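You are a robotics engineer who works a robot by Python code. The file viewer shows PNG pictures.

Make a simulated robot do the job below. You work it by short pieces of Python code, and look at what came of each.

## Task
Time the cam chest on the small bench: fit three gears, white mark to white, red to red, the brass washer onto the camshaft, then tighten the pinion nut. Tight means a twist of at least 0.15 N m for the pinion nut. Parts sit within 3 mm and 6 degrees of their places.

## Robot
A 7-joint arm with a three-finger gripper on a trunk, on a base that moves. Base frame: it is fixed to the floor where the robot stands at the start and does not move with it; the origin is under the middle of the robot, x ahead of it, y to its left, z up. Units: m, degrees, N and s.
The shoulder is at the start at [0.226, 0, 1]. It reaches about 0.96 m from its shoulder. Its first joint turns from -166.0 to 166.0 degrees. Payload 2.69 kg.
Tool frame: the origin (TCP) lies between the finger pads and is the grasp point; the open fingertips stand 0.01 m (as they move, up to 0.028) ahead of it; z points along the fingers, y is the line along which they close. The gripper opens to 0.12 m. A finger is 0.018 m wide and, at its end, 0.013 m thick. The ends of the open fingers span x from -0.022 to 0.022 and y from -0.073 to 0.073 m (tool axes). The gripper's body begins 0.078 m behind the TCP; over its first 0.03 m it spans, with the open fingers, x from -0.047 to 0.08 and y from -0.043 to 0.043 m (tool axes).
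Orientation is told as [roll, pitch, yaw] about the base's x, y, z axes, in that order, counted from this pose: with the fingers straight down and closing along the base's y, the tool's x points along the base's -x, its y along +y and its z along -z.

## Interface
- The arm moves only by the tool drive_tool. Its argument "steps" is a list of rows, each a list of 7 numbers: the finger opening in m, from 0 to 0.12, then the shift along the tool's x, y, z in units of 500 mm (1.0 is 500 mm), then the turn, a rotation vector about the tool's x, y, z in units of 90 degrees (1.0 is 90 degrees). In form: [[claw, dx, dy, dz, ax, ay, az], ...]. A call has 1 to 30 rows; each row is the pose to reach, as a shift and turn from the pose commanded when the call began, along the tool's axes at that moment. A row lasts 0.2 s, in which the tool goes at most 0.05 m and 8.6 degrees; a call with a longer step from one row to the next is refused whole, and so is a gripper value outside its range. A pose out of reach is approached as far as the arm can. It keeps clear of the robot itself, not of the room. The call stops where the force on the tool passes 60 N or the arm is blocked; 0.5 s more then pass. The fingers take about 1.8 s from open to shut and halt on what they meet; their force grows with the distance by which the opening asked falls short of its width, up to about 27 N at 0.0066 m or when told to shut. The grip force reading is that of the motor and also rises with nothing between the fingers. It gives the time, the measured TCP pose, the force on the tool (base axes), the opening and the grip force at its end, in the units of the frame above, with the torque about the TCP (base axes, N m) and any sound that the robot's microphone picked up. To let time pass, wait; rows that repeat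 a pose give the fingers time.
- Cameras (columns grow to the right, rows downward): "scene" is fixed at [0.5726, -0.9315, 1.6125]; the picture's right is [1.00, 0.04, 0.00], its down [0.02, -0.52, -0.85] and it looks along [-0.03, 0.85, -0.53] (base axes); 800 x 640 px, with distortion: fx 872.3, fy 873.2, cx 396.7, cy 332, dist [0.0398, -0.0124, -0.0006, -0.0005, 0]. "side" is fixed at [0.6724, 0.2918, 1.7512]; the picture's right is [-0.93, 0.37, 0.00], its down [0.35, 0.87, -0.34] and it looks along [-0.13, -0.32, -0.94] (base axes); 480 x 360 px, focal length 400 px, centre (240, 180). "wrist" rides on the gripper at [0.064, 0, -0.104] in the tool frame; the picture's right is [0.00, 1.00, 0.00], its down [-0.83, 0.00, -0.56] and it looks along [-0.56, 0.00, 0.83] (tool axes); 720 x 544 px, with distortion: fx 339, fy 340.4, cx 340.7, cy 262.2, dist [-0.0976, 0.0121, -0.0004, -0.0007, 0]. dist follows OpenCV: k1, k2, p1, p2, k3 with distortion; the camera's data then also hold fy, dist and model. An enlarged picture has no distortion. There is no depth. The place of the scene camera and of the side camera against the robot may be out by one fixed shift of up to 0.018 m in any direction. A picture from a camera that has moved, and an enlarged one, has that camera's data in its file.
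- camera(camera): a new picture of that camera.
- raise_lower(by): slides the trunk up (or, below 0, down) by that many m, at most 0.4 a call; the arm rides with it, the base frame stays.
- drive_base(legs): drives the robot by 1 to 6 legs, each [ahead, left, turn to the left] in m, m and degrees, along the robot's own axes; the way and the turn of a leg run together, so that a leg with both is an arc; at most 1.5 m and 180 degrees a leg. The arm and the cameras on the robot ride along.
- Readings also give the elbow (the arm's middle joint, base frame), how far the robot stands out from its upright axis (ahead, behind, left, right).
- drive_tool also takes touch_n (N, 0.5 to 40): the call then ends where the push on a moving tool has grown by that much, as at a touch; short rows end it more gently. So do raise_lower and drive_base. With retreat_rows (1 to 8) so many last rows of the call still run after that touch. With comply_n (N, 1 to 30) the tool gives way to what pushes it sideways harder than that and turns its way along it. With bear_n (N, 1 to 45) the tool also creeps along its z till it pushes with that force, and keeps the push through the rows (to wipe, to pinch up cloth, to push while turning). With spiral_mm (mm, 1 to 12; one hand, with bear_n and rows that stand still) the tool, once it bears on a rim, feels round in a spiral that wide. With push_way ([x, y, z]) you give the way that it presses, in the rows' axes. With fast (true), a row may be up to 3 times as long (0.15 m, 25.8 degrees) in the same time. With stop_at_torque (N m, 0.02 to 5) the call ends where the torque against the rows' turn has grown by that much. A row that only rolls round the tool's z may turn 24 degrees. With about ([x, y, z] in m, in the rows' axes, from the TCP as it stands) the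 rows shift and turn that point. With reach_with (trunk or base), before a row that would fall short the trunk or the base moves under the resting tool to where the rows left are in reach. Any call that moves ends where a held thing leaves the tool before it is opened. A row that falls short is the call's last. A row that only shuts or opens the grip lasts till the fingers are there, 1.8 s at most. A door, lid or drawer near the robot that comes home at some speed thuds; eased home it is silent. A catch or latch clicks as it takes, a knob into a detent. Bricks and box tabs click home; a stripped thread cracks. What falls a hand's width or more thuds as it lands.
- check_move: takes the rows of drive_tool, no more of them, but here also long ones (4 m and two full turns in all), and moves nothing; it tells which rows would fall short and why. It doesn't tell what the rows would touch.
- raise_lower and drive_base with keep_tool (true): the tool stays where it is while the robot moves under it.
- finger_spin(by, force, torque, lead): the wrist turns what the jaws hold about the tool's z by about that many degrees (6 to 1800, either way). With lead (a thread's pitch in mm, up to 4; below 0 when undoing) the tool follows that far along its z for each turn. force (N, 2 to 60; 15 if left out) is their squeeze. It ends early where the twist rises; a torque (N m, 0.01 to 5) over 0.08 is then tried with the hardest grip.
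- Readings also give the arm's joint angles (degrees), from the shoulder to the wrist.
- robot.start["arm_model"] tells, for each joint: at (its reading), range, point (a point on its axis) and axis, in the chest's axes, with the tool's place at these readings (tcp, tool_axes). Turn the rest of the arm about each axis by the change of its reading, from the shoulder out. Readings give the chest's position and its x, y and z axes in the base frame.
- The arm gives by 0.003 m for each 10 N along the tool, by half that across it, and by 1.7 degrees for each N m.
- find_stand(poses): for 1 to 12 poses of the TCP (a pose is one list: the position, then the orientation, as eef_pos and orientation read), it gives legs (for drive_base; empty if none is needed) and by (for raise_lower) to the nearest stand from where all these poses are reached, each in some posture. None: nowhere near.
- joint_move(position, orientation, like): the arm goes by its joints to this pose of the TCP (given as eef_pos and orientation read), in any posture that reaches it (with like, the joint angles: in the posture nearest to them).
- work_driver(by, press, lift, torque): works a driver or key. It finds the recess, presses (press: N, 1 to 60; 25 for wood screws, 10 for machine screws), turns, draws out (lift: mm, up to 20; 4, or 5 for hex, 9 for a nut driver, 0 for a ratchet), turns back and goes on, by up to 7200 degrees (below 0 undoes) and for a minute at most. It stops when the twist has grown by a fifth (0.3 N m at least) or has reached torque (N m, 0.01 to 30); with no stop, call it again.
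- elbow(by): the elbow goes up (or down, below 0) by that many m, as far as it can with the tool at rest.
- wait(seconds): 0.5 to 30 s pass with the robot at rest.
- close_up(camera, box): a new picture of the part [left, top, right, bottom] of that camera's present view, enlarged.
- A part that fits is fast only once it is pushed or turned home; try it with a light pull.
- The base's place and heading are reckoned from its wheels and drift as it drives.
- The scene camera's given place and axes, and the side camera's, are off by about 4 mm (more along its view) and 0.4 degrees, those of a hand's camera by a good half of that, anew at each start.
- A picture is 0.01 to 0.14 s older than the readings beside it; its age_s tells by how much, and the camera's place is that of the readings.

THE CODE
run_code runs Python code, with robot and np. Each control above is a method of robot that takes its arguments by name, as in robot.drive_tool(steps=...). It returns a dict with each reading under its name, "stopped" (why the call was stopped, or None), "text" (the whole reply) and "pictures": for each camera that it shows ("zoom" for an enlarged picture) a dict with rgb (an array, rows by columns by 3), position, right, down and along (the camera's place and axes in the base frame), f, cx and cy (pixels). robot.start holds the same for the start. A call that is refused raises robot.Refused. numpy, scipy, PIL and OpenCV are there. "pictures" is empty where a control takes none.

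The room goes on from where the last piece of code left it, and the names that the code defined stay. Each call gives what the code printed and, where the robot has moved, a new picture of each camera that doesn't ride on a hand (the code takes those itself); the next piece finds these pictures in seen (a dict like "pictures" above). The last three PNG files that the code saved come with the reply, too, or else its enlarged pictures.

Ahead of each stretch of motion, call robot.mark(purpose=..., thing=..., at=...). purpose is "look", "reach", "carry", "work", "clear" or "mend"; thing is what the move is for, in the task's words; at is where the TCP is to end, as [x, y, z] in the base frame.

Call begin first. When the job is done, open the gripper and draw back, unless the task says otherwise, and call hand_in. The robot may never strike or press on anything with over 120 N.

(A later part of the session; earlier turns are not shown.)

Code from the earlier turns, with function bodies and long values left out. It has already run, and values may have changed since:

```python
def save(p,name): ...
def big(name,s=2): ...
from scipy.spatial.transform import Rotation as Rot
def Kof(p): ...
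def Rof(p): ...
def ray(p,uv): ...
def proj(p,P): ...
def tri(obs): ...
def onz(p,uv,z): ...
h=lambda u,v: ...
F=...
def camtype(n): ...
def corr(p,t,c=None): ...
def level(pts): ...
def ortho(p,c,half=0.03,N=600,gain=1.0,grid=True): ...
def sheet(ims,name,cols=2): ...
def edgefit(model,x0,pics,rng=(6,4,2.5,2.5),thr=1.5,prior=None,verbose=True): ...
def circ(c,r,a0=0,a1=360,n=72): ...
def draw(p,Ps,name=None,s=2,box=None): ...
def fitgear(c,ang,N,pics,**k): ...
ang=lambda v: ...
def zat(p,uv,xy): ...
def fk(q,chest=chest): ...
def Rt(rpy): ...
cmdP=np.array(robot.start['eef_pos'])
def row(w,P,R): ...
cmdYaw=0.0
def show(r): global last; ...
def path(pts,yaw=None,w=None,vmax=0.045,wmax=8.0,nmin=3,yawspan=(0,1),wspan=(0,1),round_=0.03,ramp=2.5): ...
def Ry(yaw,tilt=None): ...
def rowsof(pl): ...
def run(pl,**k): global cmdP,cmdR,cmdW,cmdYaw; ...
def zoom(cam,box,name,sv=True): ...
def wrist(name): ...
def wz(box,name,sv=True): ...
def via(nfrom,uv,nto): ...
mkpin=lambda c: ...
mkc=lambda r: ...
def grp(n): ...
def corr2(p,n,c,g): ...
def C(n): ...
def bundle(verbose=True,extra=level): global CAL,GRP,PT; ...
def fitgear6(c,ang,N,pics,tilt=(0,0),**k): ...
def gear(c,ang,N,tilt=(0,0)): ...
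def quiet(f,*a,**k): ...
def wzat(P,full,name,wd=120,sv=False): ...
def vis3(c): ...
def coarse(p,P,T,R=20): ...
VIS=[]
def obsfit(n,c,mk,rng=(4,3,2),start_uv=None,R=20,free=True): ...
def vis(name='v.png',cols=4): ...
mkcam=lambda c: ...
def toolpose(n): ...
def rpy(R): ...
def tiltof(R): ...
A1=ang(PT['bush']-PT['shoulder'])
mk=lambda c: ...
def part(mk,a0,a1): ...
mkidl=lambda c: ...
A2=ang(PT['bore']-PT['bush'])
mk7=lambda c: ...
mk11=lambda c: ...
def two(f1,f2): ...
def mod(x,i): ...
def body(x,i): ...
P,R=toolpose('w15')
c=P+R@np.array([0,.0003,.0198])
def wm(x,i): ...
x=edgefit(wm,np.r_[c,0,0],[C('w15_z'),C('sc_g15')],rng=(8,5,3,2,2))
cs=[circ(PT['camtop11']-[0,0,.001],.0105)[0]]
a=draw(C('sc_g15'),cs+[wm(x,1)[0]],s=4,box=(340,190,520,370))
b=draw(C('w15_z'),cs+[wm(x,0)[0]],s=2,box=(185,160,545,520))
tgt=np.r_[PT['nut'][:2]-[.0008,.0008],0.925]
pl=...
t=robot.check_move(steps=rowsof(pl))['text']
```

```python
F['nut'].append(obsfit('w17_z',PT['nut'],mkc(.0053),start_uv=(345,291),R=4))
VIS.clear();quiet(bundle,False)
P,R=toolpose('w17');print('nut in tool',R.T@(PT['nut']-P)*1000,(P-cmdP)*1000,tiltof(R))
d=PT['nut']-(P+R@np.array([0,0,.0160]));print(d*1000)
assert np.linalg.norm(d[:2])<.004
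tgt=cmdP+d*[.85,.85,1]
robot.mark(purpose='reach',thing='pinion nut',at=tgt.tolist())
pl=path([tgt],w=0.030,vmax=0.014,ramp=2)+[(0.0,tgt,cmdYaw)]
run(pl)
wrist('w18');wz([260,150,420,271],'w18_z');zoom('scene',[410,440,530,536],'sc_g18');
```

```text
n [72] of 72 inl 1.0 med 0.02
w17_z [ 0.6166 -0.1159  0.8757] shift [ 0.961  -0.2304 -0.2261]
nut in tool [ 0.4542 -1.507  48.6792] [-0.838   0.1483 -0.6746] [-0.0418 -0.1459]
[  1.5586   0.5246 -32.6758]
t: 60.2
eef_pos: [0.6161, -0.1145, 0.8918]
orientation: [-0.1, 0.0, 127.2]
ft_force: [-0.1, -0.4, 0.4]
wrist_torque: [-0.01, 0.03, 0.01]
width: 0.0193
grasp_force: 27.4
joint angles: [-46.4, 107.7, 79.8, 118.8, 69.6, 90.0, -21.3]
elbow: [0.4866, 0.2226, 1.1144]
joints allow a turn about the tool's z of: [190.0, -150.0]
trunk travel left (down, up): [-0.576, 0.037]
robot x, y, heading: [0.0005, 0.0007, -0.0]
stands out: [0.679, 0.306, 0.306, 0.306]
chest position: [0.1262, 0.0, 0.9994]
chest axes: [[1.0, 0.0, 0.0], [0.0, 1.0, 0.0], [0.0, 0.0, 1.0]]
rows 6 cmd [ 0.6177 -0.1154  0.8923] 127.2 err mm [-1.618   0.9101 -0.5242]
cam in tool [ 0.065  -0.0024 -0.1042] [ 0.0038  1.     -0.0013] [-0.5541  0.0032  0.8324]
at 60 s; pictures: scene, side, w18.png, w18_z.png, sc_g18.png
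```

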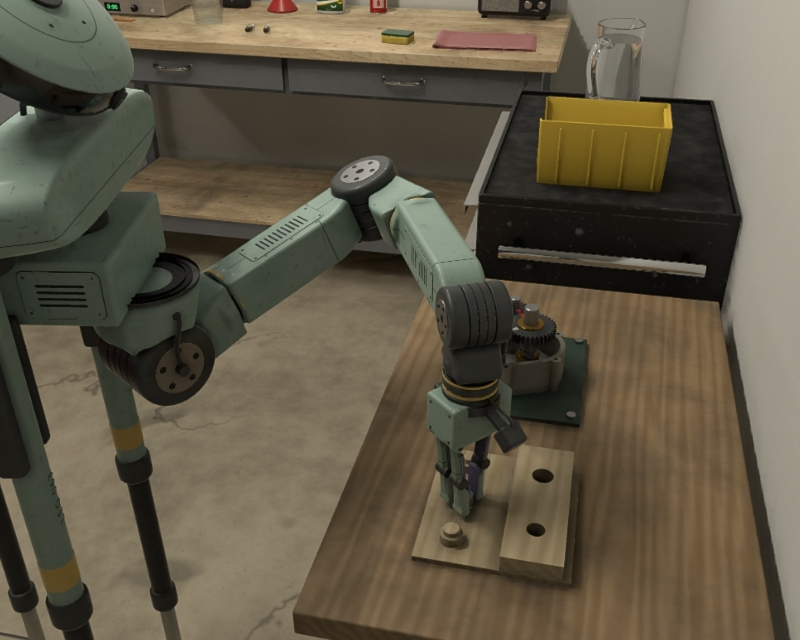

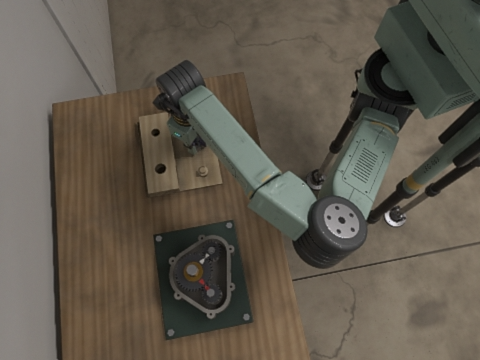

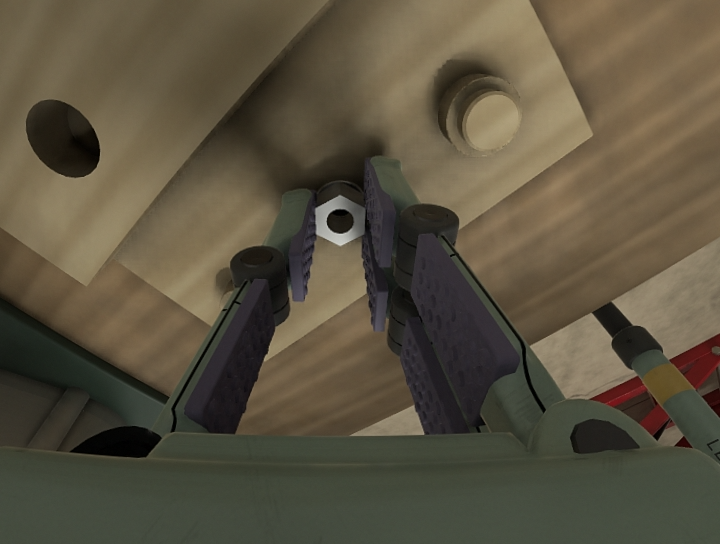

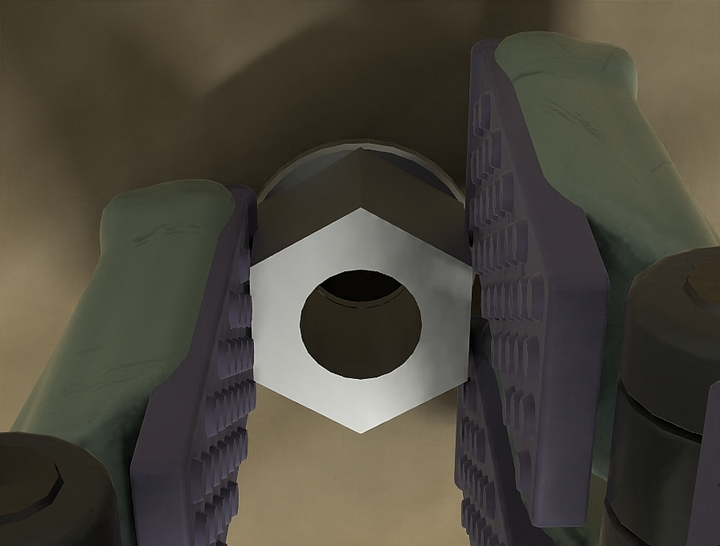

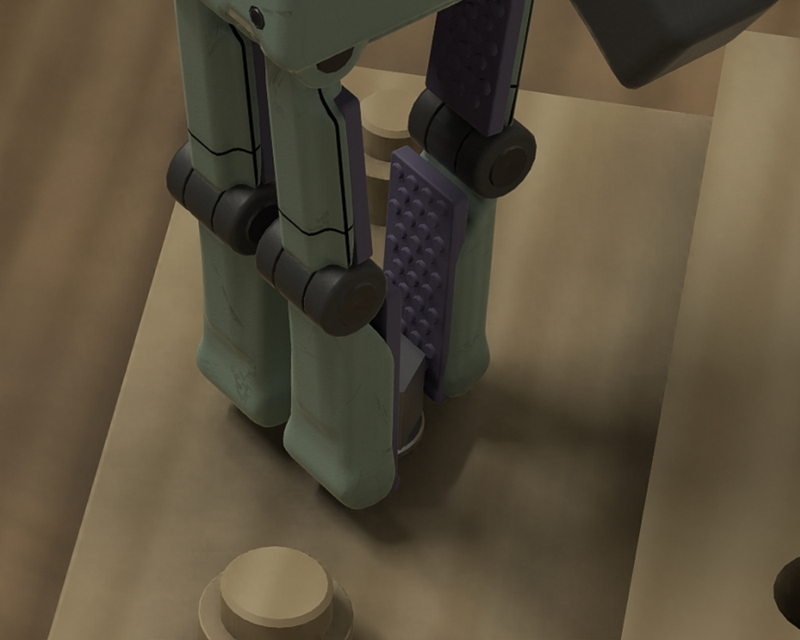

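```python
tgt=np.r_[PT['shafttop'][:2]-[.0,.0005],0.996]
robot.mark(purpose='carry',thing='pinion nut',at=[float(tgt[0]),float(tgt[1]),0.984])
pl=path([np.r_[cmdP[:2],0.97],np.r_[tgt[:2],1.03],tgt],yaw=105,vmax=0.035,round_=[.055,.033],ramp=3.5,yawspan=(.1,.9))
t=robot.check_move(steps=rowsof(pl))['text'];print(len(pl),t);assert t.startswith('every')
run(pl)
wrist('w19');wz([260,150,420,271],'w19_z');zoom('scene',[450,280,560,368],'sc_g19');
```

```text
14 every row is in reach
t: 63.4
eef_pos: [0.6694, 0.1477, 0.9962]
orientation: [0.3, -0.3, 105.2]
ft_force: [-0.4, 0.1, -0.3]
wrist_torque: [0.0, 0.0, 0.01]
width: 0.0193
grasp_force: 26.4
joint angles: [-71.2, 108.0, 70.3, 98.5, 68.5, 106.0, 41.4]
elbow: [0.3663, 0.3106, 1.1222]
joints allow a turn about the tool's z of: [130.0, -70.0]
trunk travel left (down, up): [-0.576, 0.037]
robot x, y, heading: [0.0005, 0.0007, -0.0]
stands out: [0.721, 0.306, 0.381, 0.306]
chest position: [0.1262, 0.0, 0.9993]
chest axes: [[1.0, 0.0, 0.0], [0.0, 1.0, 0.0], [0.0, 0.0, 1.0]]
rows 14 cmd [0.6707 0.1473 0.996 ] 105.0 err mm [-1.271   0.3761  0.2   ]
cam in tool [ 0.0641 -0.0016 -0.104 ] [0.0047 1.     0.0011] [-0.5547  0.0017  0.832 ]
at 63 s; pictures: scene, side, w19.png, w19_z.png, sc_g19.png
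```

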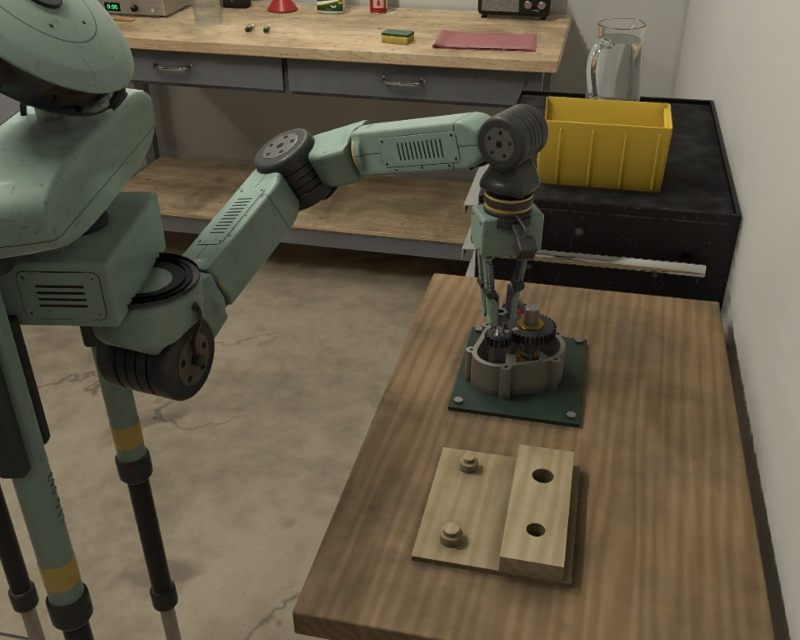

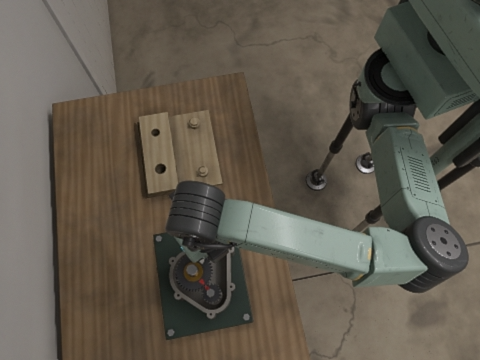

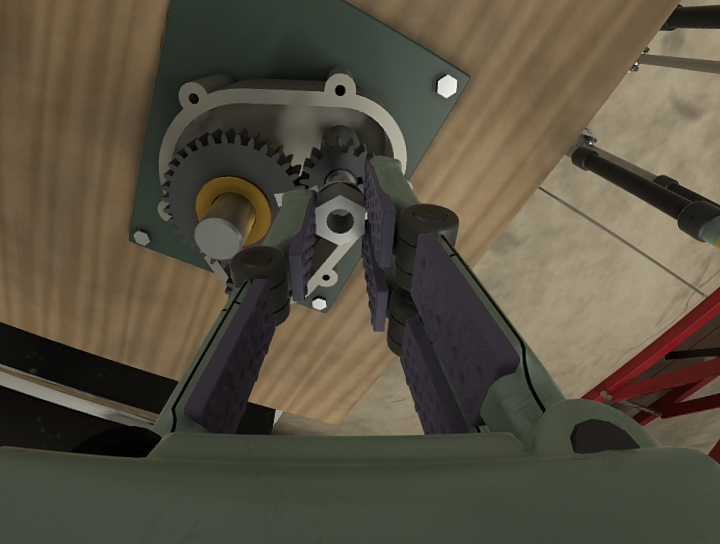

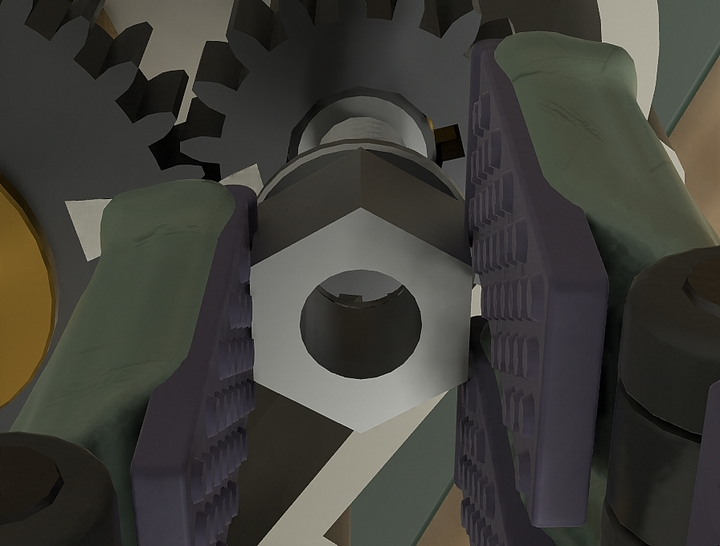

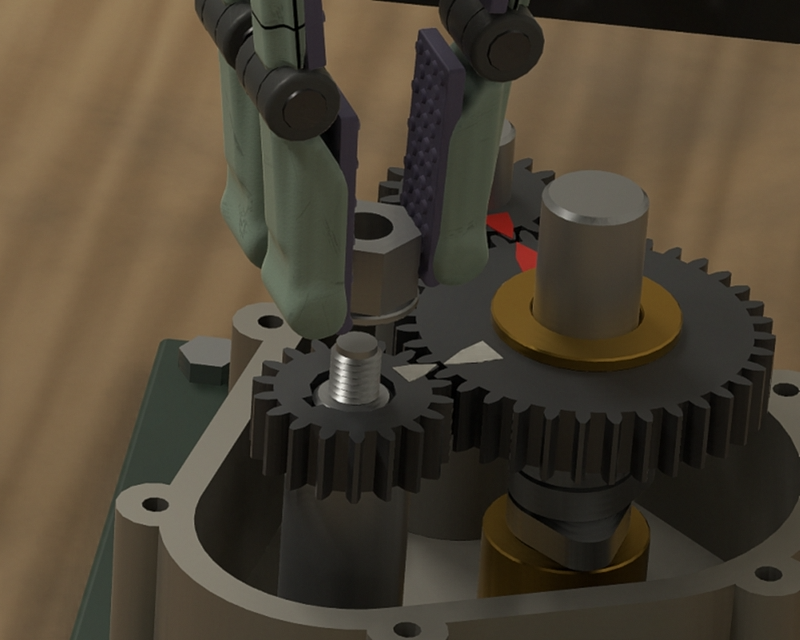

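```python
for e in['e2','e5','e6']:
    wzat(PT[e],'w19','w19_'+e);F[e].append(quiet(obsfit,'w19_'+e,PT[e],mkc(.00268),R=22))
quiet(bundle,False)
P,R=toolpose('w19');c=P+R@np.array([0,0,.016]);print((P-cmdP)*1000,tiltof(R))
F['nut19']=[obsfit('w19_z',c,mkc(.0053),start_uv=(361,324),R=3),obsfit('sc_g19',c,lambda c:circ(c,.0053,-110,110),R=6,free=False)]
vis(cols=5);quiet(bundle,False)
P,R=toolpose('w19');print('offset',(PT['nut19']-PT['shafttop'])*1000,'in tool',R.T@(PT['nut19']-P)*1000,PT['shafttop'])
F['wash17']=[quiet(obsfit,n,PT['cam11']+[0,0,.0027],lambda c:circ(c,.0191),R=4) for n in('sc_g17','si_g17')];VIS.clear()
print('washer',(tri([(C(n),uv) for n,uv in F.pop('wash17')])[0]-PT['cam11'])*1000)
zoom('scene',[488,318,512,338],'sc_thread');
```

```text
[0.1737 0.6866 0.0422] [0.1984 0.2413]
   n [72] of 72 inl 1.0 med 0.24
w19_z [0.671  0.1478 0.9812] shift [-0.1152  0.4372 -1.1535]
   n [72] of 72 inl 1.0 med 0.02
sc_g19 [0.6709 0.1484 0.9806] shift [ 0.1057 -0.6751 -0.0182]
offset [ 0.1836  0.2695 26.1968] in tool [ 0.0435 -0.0988 15.2356] [0.6707 0.1478 0.9546]
washer [0.0989 0.3694 2.5484]
at 63 s; pictures: v.png, sc_thread.png
```

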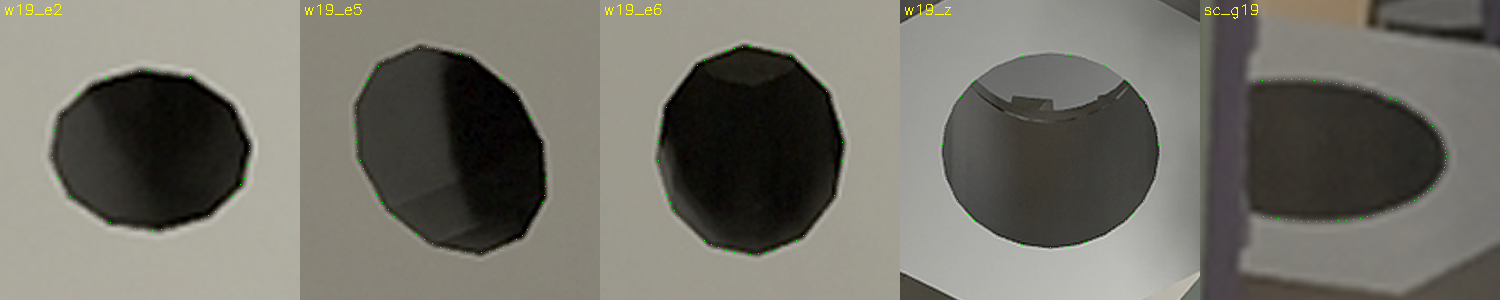

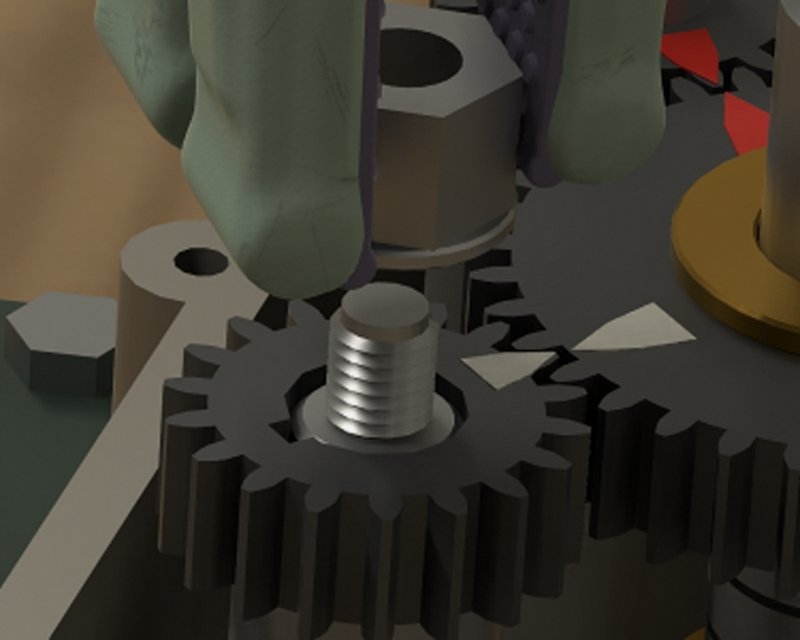

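```python
tgt=cmdP+np.array([-.0002,-.0003,-.0175])
robot.mark(purpose='carry',thing='pinion nut',at=[float(tgt[0]),float(tgt[1]),0.982])
z0=cmdP[2]
pl=[(0.0,np.r_[tgt[:2],z0-dz/1000],cmdYaw) for dz in(2.5,6,8.5,10.3,11.6,12.8,14,15.2,16.4,17.5)]
run(pl,touch_n=3.5)
wrist('w20');wz([260,150,420,271],'w20_z');zoom('scene',[470,300,530,348],'sc_g20');
```

```text
t: 66.0
eef_pos: [0.6695, 0.1485, 0.9819]
orientation: [0.2, -0.1, 105.2]
ft_force: [0.2, 0.4, 0.7]
wrist_torque: [0.02, 0.01, 0.0]
width: 0.0193
grasp_force: 26.5
joint angles: [-71.5, 106.9, 71.3, 100.0, 69.4, 104.9, 40.8]
elbow: [0.3656, 0.315, 1.1152]
joints allow a turn about the tool's z of: [130.0, -80.0]
trunk travel left (down, up): [-0.576, 0.037]
robot x, y, heading: [0.0005, 0.0007, -0.0]
stands out: [0.721, 0.306, 0.384, 0.306]
chest position: [0.1262, 0.0, 0.9992]
chest axes: [[1.0, 0.0, 0.0], [0.0, 1.0, 0.0], [0.0, 0.0, 1.0]]
stopped in row 10: the force on the tool changed by as much as was asked; the commanded pose now lies on the row's line, as far along as the tool got
STOPPED stopped in row 10: the force on the tool changed by as much as was asked; the commanded pose now lies on the row's line, as far along as the tool got
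rows 10 cmd [0.6705 0.147  0.9785] 105.0 err mm [-0.971   1.4761  3.4   ]
cam in tool [ 0.0649 -0.0023 -0.1039] [0.0028 1.     0.0021] [-0.5568 -0.0002  0.8306]
at 66 s; pictures: scene, side, w20.png, w20_z.png, sc_g20.png
```

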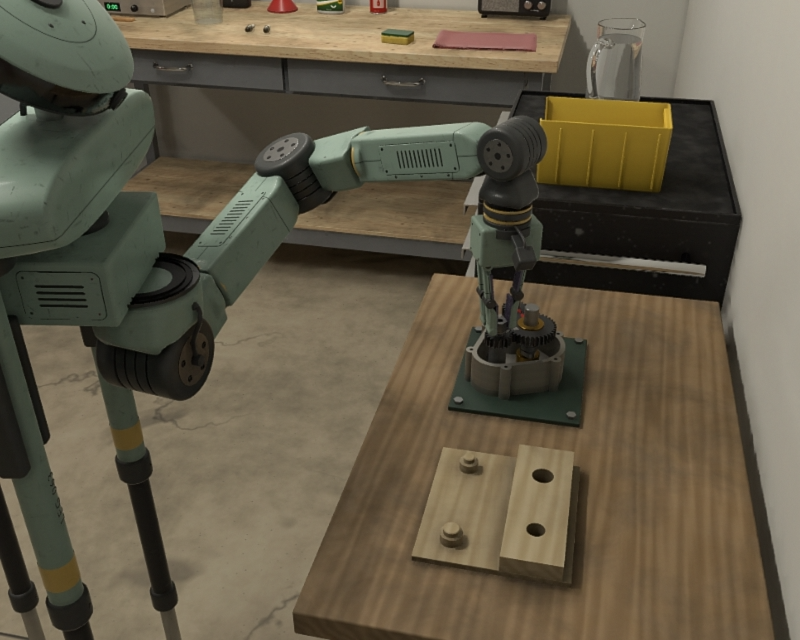

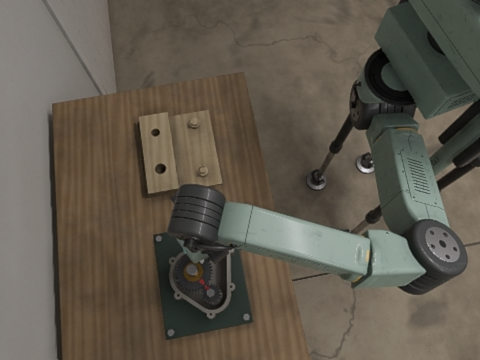

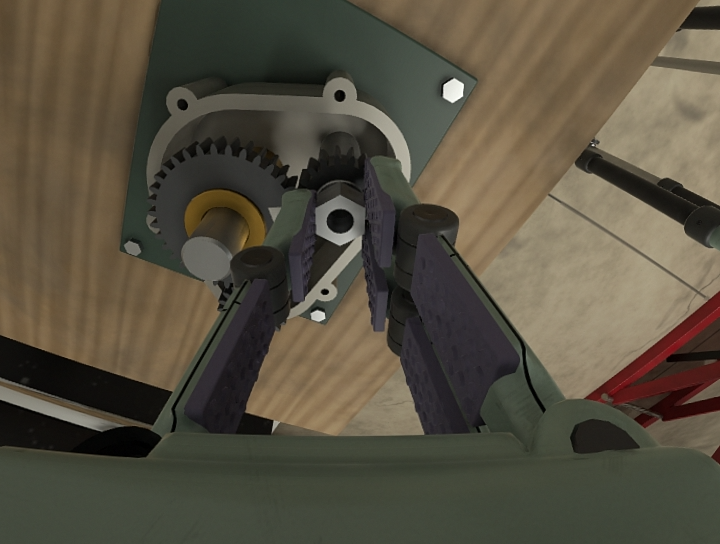

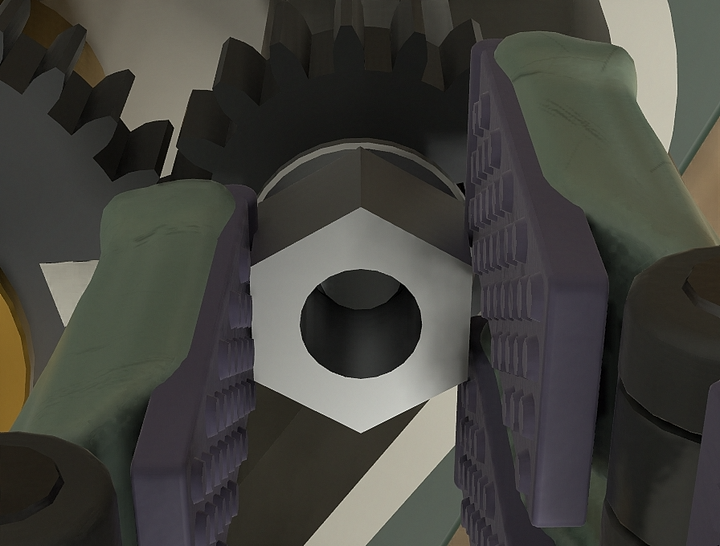

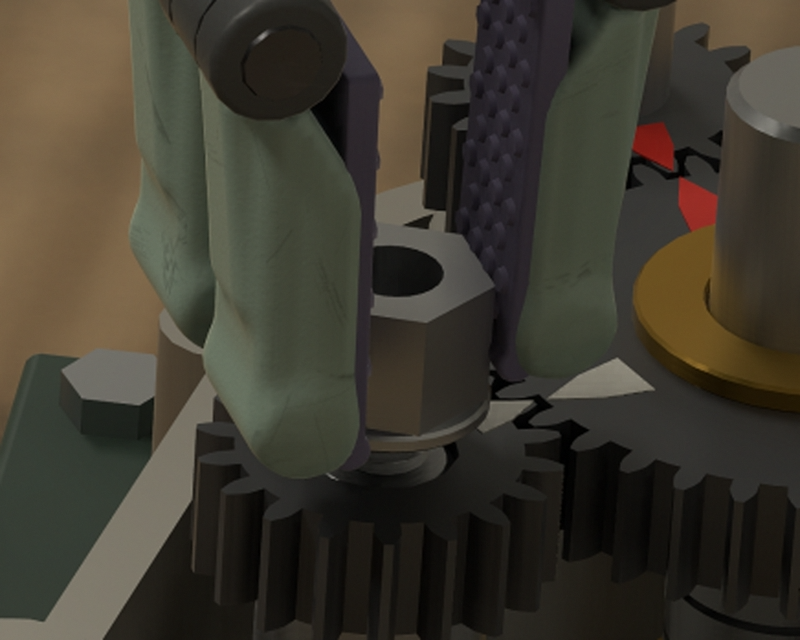

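```python
def nutz(n,z0,a0=-110,a1=110,R=8):
    c=np.r_[PT['shafttop'][:2],z0];_,uv=obsfit(n,c,lambda c:circ(c,.0053,a0,a1),R=R,free=False)
    z=zat(C(n),uv,c);print('nut top',round(z,5),'gap to gear mm',round((z-.016-PT['pin7'][2])*1000,2),'lateral px',uv[0]-proj(C(n),np.r_[c[:2],z])[0,0]);return z
nutz('sc_g20',.9666)
robot.mark(purpose='work',thing='pinion nut',at=[float(cmdP[0]),float(cmdP[1]),0.975])
r=robot.finger_spin(by=360,force=15,torque=0.25,lead=1.5);show(r)
wrist('w21');wz([260,150,420,271],'w21_z');zoom('scene',[470,300,530,348],'sc_g21');
```

```text
n [72] of 72 inl 1.0 med 0.23
sc_g20 [0.6707 0.1474 0.966 ] shift [-0.0431  0.7326  0.01  ]
nut top 0.96575 gap to gear mm 5.99 lateral px 0.040739976394661426
t: 84.2
eef_pos: [0.67, 0.1469, 0.9804]
orientation: [0.2, -0.2, 45.0]
ft_force: [0.4, -0.6, 0.3]
mean force: [-0.12, 0.19, -0.09]
wrist_torque: [-0.03, 0.0, 0.04]
width: 0.0295
grasp_force: 0.1
joint angles: [-69.1, 100.4, 66.2, 100.4, 74.7, 111.1, 98.6]
elbow: [0.3819, 0.3179, 1.0797]
trunk travel left (down, up): [-0.576, 0.037]
robot x, y, heading: [0.0005, 0.0007, -0.0]
stands out: [0.72, 0.306, 0.382, 0.306]
chest position: [0.1262, 0.0, 0.9993]
chest axes: [[1.0, 0.0, 0.0], [0.0, 1.0, 0.0], [0.0, 0.0, 1.0]]
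fingers rolled: 360.0
strokes: 5
cam in tool [ 0.0631 -0.0001 -0.1034] [ 0.0074  0.9999 -0.0016] [-0.5546  0.0054  0.8321]
at 84 s; pictures: scene, side, w21.png, w21_z.png, sc_g21.png
```

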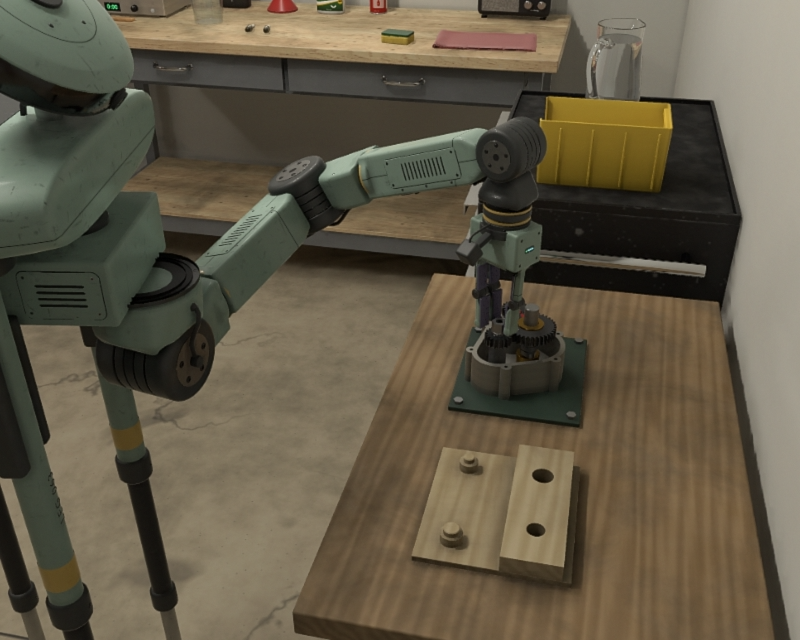

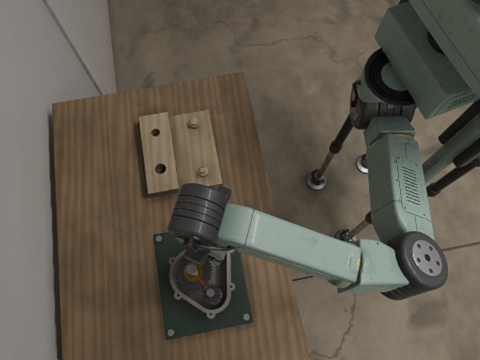

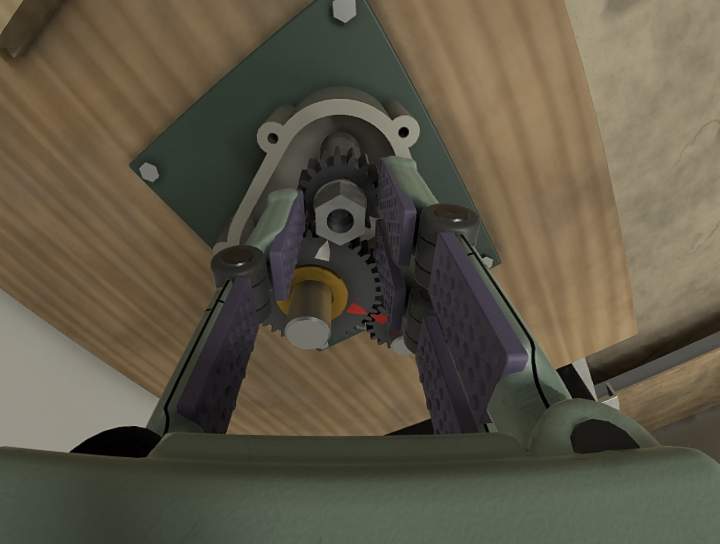

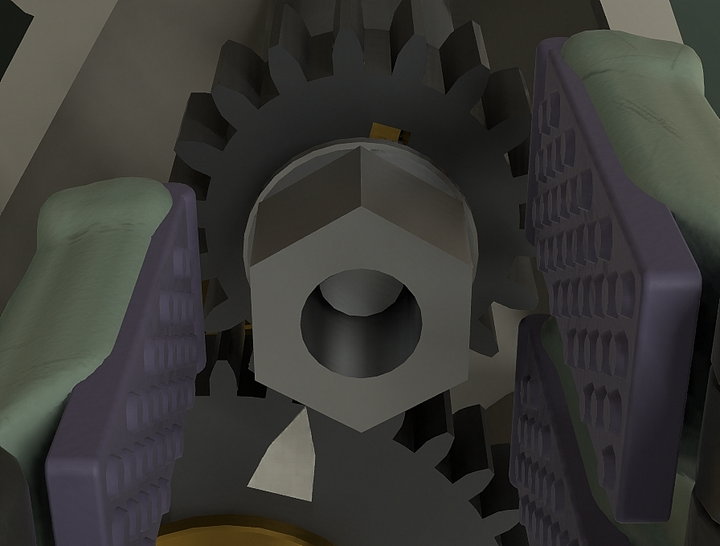

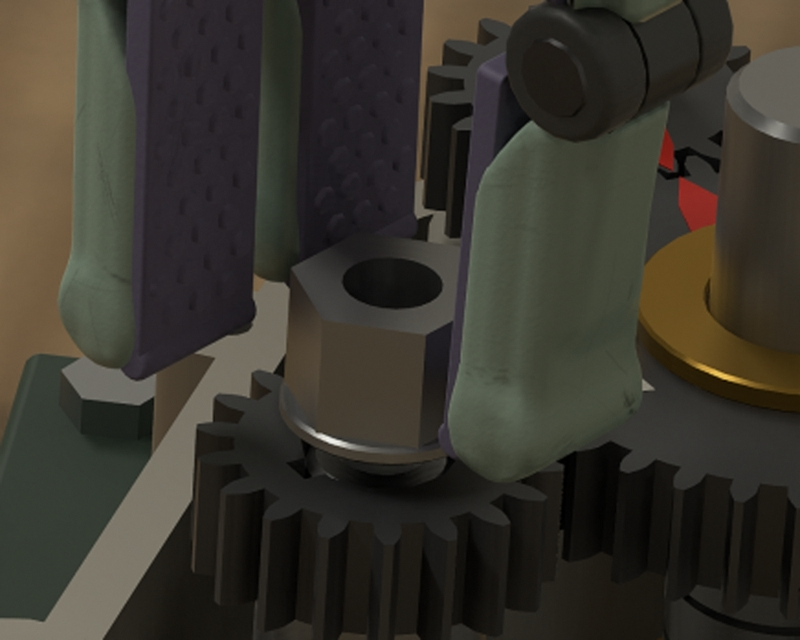

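```python
nutz('sc_g21',.9643,-180,180)
robot.mark(purpose='work',thing='pinion nut',at=[float(cmdP[0]),float(cmdP[1]),0.976])
r=robot.drive_tool(steps=[[0.0295,0,0,0,0,0,-a/90] for a in(10,30,50,60)]);print(r['eef_pos'],r['orientation'],r['width'],r['stopped'])
r=robot.finger_spin(by=1400,force=15,torque=0.25,lead=1.5);show(r)
wrist('w22');wz([260,150,420,271],'w22_z');zoom('scene',[470,300,530,348],'sc_g22');
```

```text
n [72] of 72 inl 1.0 med 0.02
sc_g21 [0.6707 0.1478 0.9643] shift [0.019  0.0438 0.    ]
nut top 0.96425 gap to gear mm 4.5 lateral px 0.20519824106168016
[0.6694, 0.1477, 0.9784] [-0.2, -0.4, 105.1] 0.0295 None
t: 148.3
eef_pos: [0.6687, 0.1487, 0.9734]
orientation: [0.0, -0.6, 92.1]
ft_force: [-0.4, -0.2, -0.2]
mean force: [0.12, 0.0, -0.25]
wrist_torque: [0.0, 0.01, 0.03]
width: 0.0295
grasp_force: 0.1
joint angles: [-71.9, 107.1, 72.4, 101.1, 69.8, 103.5, 53.9]
elbow: [0.3649, 0.3124, 1.1151]
trunk travel left (down, up): [-0.576, 0.037]
robot x, y, heading: [0.0005, 0.0007, -0.0]
stands out: [0.72, 0.306, 0.386, 0.306]
chest position: [0.1267, -0.0006, 0.9987]
chest axes: [[1.0, 0.0, 0.0], [0.0, 1.0, 0.0], [0.0, 0.0, 1.0]]
fingers rolled: 1091.0
strokes: 14
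stopped: the twist at the wrist rose to the torque asked for
cam in tool [ 0.0647 -0.0021 -0.1045] [ 0.0021  1.     -0.0017] [-0.5554  0.0027  0.8317]
at 148 s; pictures: scene, side, w22.png, w22_z.png, sc_g22.png
```

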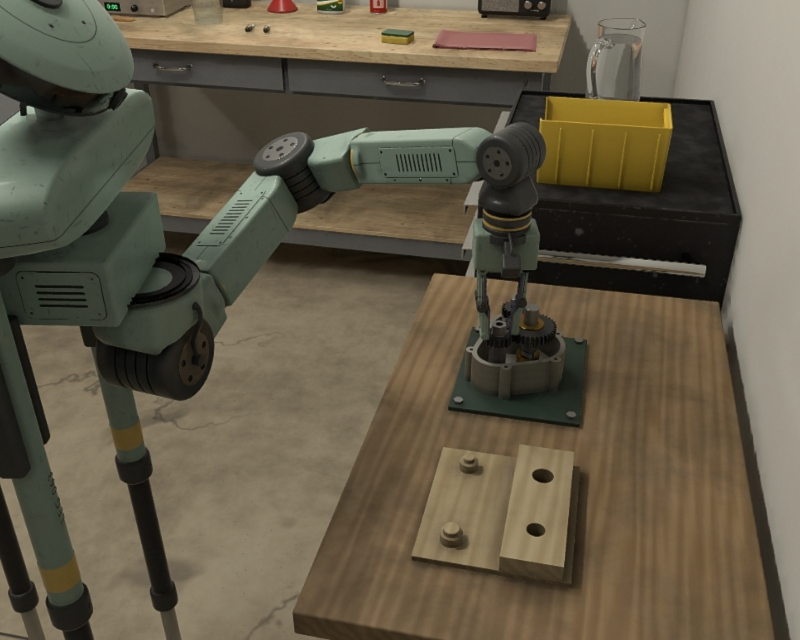

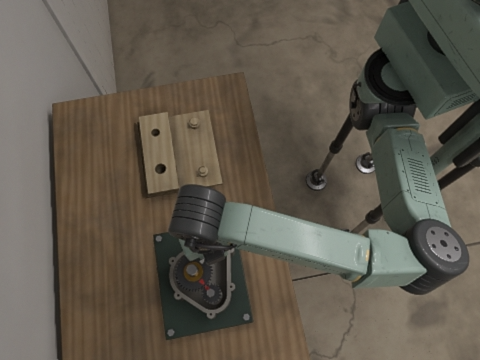

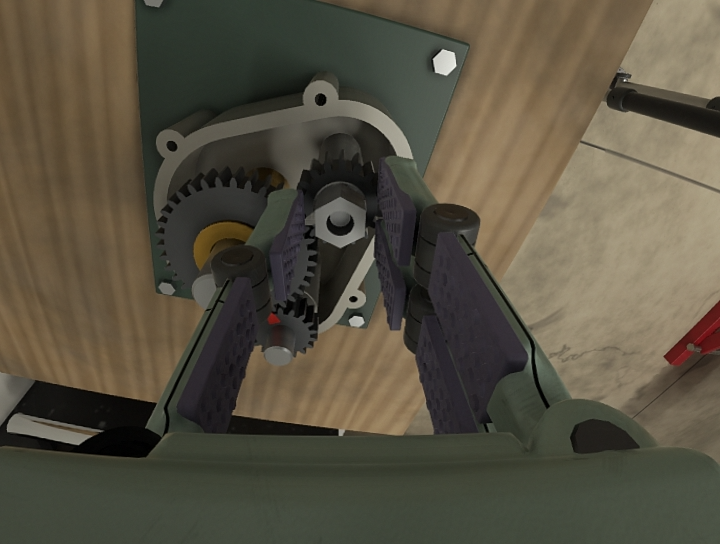

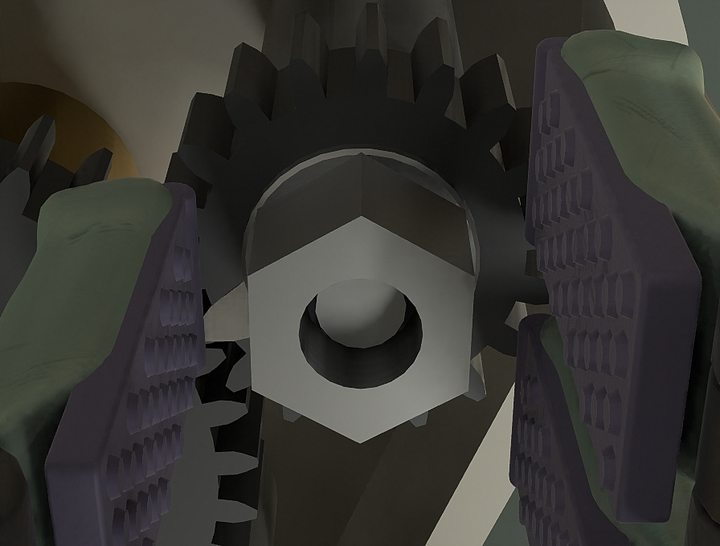

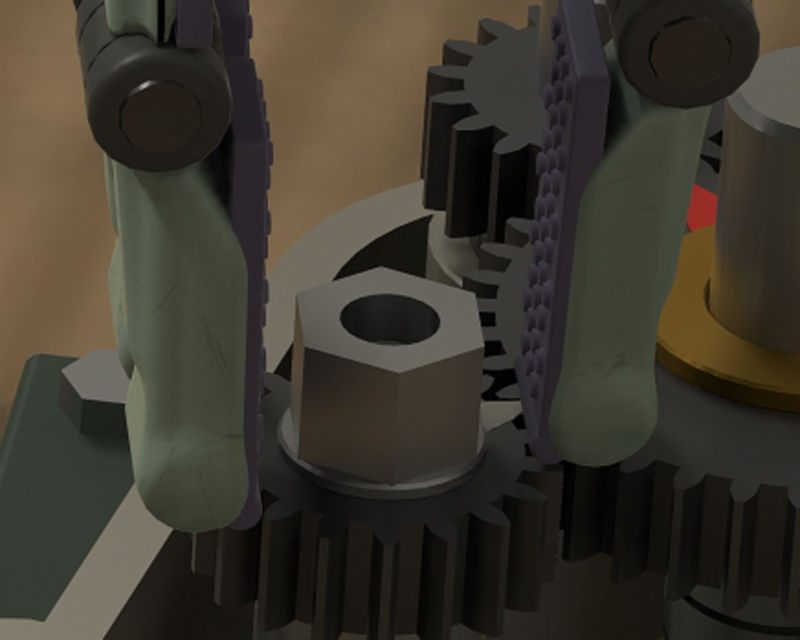

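```python
z=nutz('sc_g22',.9598,-180,180);VIS.clear()
assert abs(z-.016-PT['pin7'][2])<.0004
cmdP=np.array(last['eef_pos']);cmdYaw=last['orientation'][2];cmdR=Ry(cmdYaw);cmdW=0.0295
tgt=np.array([0.60,0.0,1.07])
robot.mark(purpose='clear',thing='pinion nut',at=tgt.tolist())
pl=path([np.r_[cmdP[:2],1.055],tgt],w=0.06,vmax=0.03,wspan=(.3,.9),round_=.04,ramp=3)
t=robot.check_move(steps=rowsof(pl))['text'];print(len(pl),t);assert t.startswith('every')
run(pl)
zoom('scene',[460,290,580,386],'sc_end');zoom('side',[165,238,245,310],'si_end');big('si_end')
pics=['sc_end','si_end']
for nm,c,a,N,ref,a0 in[('pinion',PT['pin7'],29.5,18,'shoulder',A1),('cam',PT['cam11'],214.3,36,'bush',A1+185),('small',PT['idl13'],289,18,'bore',A2+180)]:
    g=fitgear6(c,a,N,pics,rng=(4,3,2));print(nm,'xy off mm',(g[0]-PT[ref])[:2]*1000,'top z',round(g[0][2],4),'angle off',round(g[1]-a0,2),'tilt',g[2])
x=edgefit(lambda x,i:circ(x,.0191),PT['cam11']+[0,0,.0026],[C(n) for n in pics],rng=(4,3,2));print('washer',(x-PT['cam11'])*1000)
nutz('sc_end',.9598,-180,180)
```

```text
n [72] of 72 inl 1.0 med 0.13
sc_g22 [0.6707 0.1477 0.9597] shift [0.0164 0.0803 0.001 ]
nut top 0.95971 gap to gear mm -0.05 lateral px 0.2017256438291497
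11 every row is in reach
t: 150.9
eef_pos: [0.5993, -0.0029, 1.0694]
orientation: [0.0, -0.7, 92.2]
ft_force: [0.8, -0.1, -0.6]
wrist_torque: [0.0, 0.0, 0.0]
width: 0.0597
grasp_force: 0.0
joint angles: [-64.8, 119.5, 60.9, 107.5, 52.2, 105.4, 32.2]
elbow: [0.3847, 0.2645, 1.1893]
joints allow a turn about the tool's z of: [140.0, -200.0]
trunk travel left (down, up): [-0.576, 0.037]
robot x, y, heading: [0.0005, 0.0007, -0.0]
stands out: [0.65, 0.306, 0.335, 0.306]
chest position: [0.1266, -0.0007, 0.9987]
chest axes: [[1.0, 0.0, 0.0001], [0.0, 1.0, 0.0001], [-0.0001, -0.0001, 1.0]]
rows 11 cmd [0.6  0.   1.07] 92.1 err mm [-0.7 -2.9 -0.6]
   n [152, 150] of 180 inl 0.89 med 0.25
pinion xy off mm [-0.2194 -0.2323] top z 0.9438 angle off 0.18 tilt [-0.1273 -0.0703]
   n [308, 305] of 360 inl 0.92 med 0.25
cam xy off mm [ 0.0334 -0.2742] top z 0.9438 angle off 0.11 tilt [-0.1055  0.023 ]
   n [133, 149] of 180 inl 0.87 med 0.24
small xy off mm [-0.1362 -0.0784] top z 0.9438 angle off -0.11 tilt [-0.0988 -0.0308]
   n [59, 72] of 72 inl 0.92 med 0.46
washer [0.0655 0.389  2.6226]
   n [72] of 72 inl 1.0 med 0.01
sc_end [0.6707 0.1477 0.9598] shift [-0.0072  0.0558  0.    ]
nut top 0.95973 gap to gear mm -0.02 lateral px -0.016509057301277608
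at 151 s; pictures: scene, side, sc_end.png, si_end.png
```

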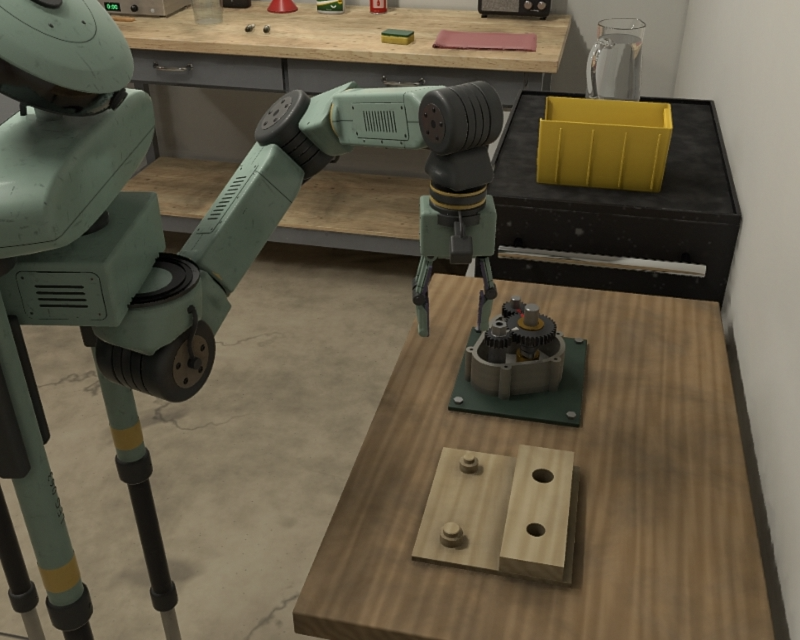

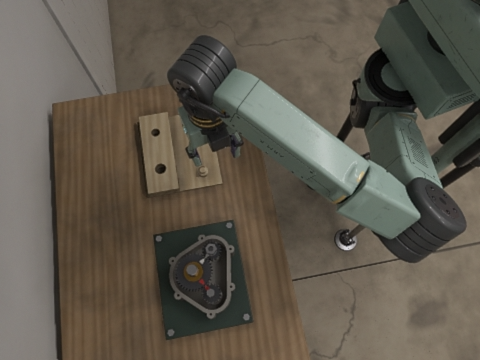

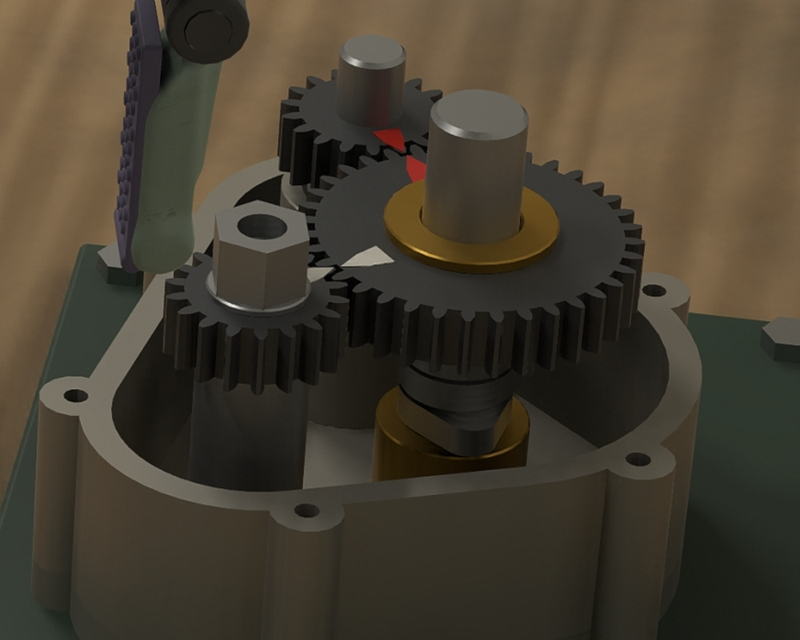

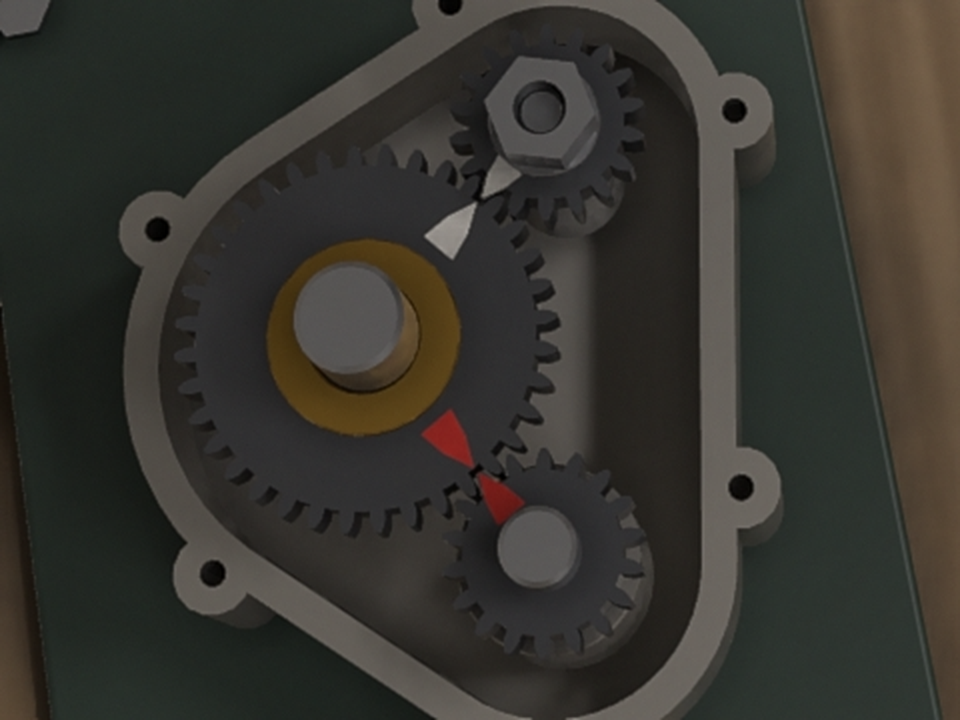

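Request:
hand_in()

```text
Handed in.
```

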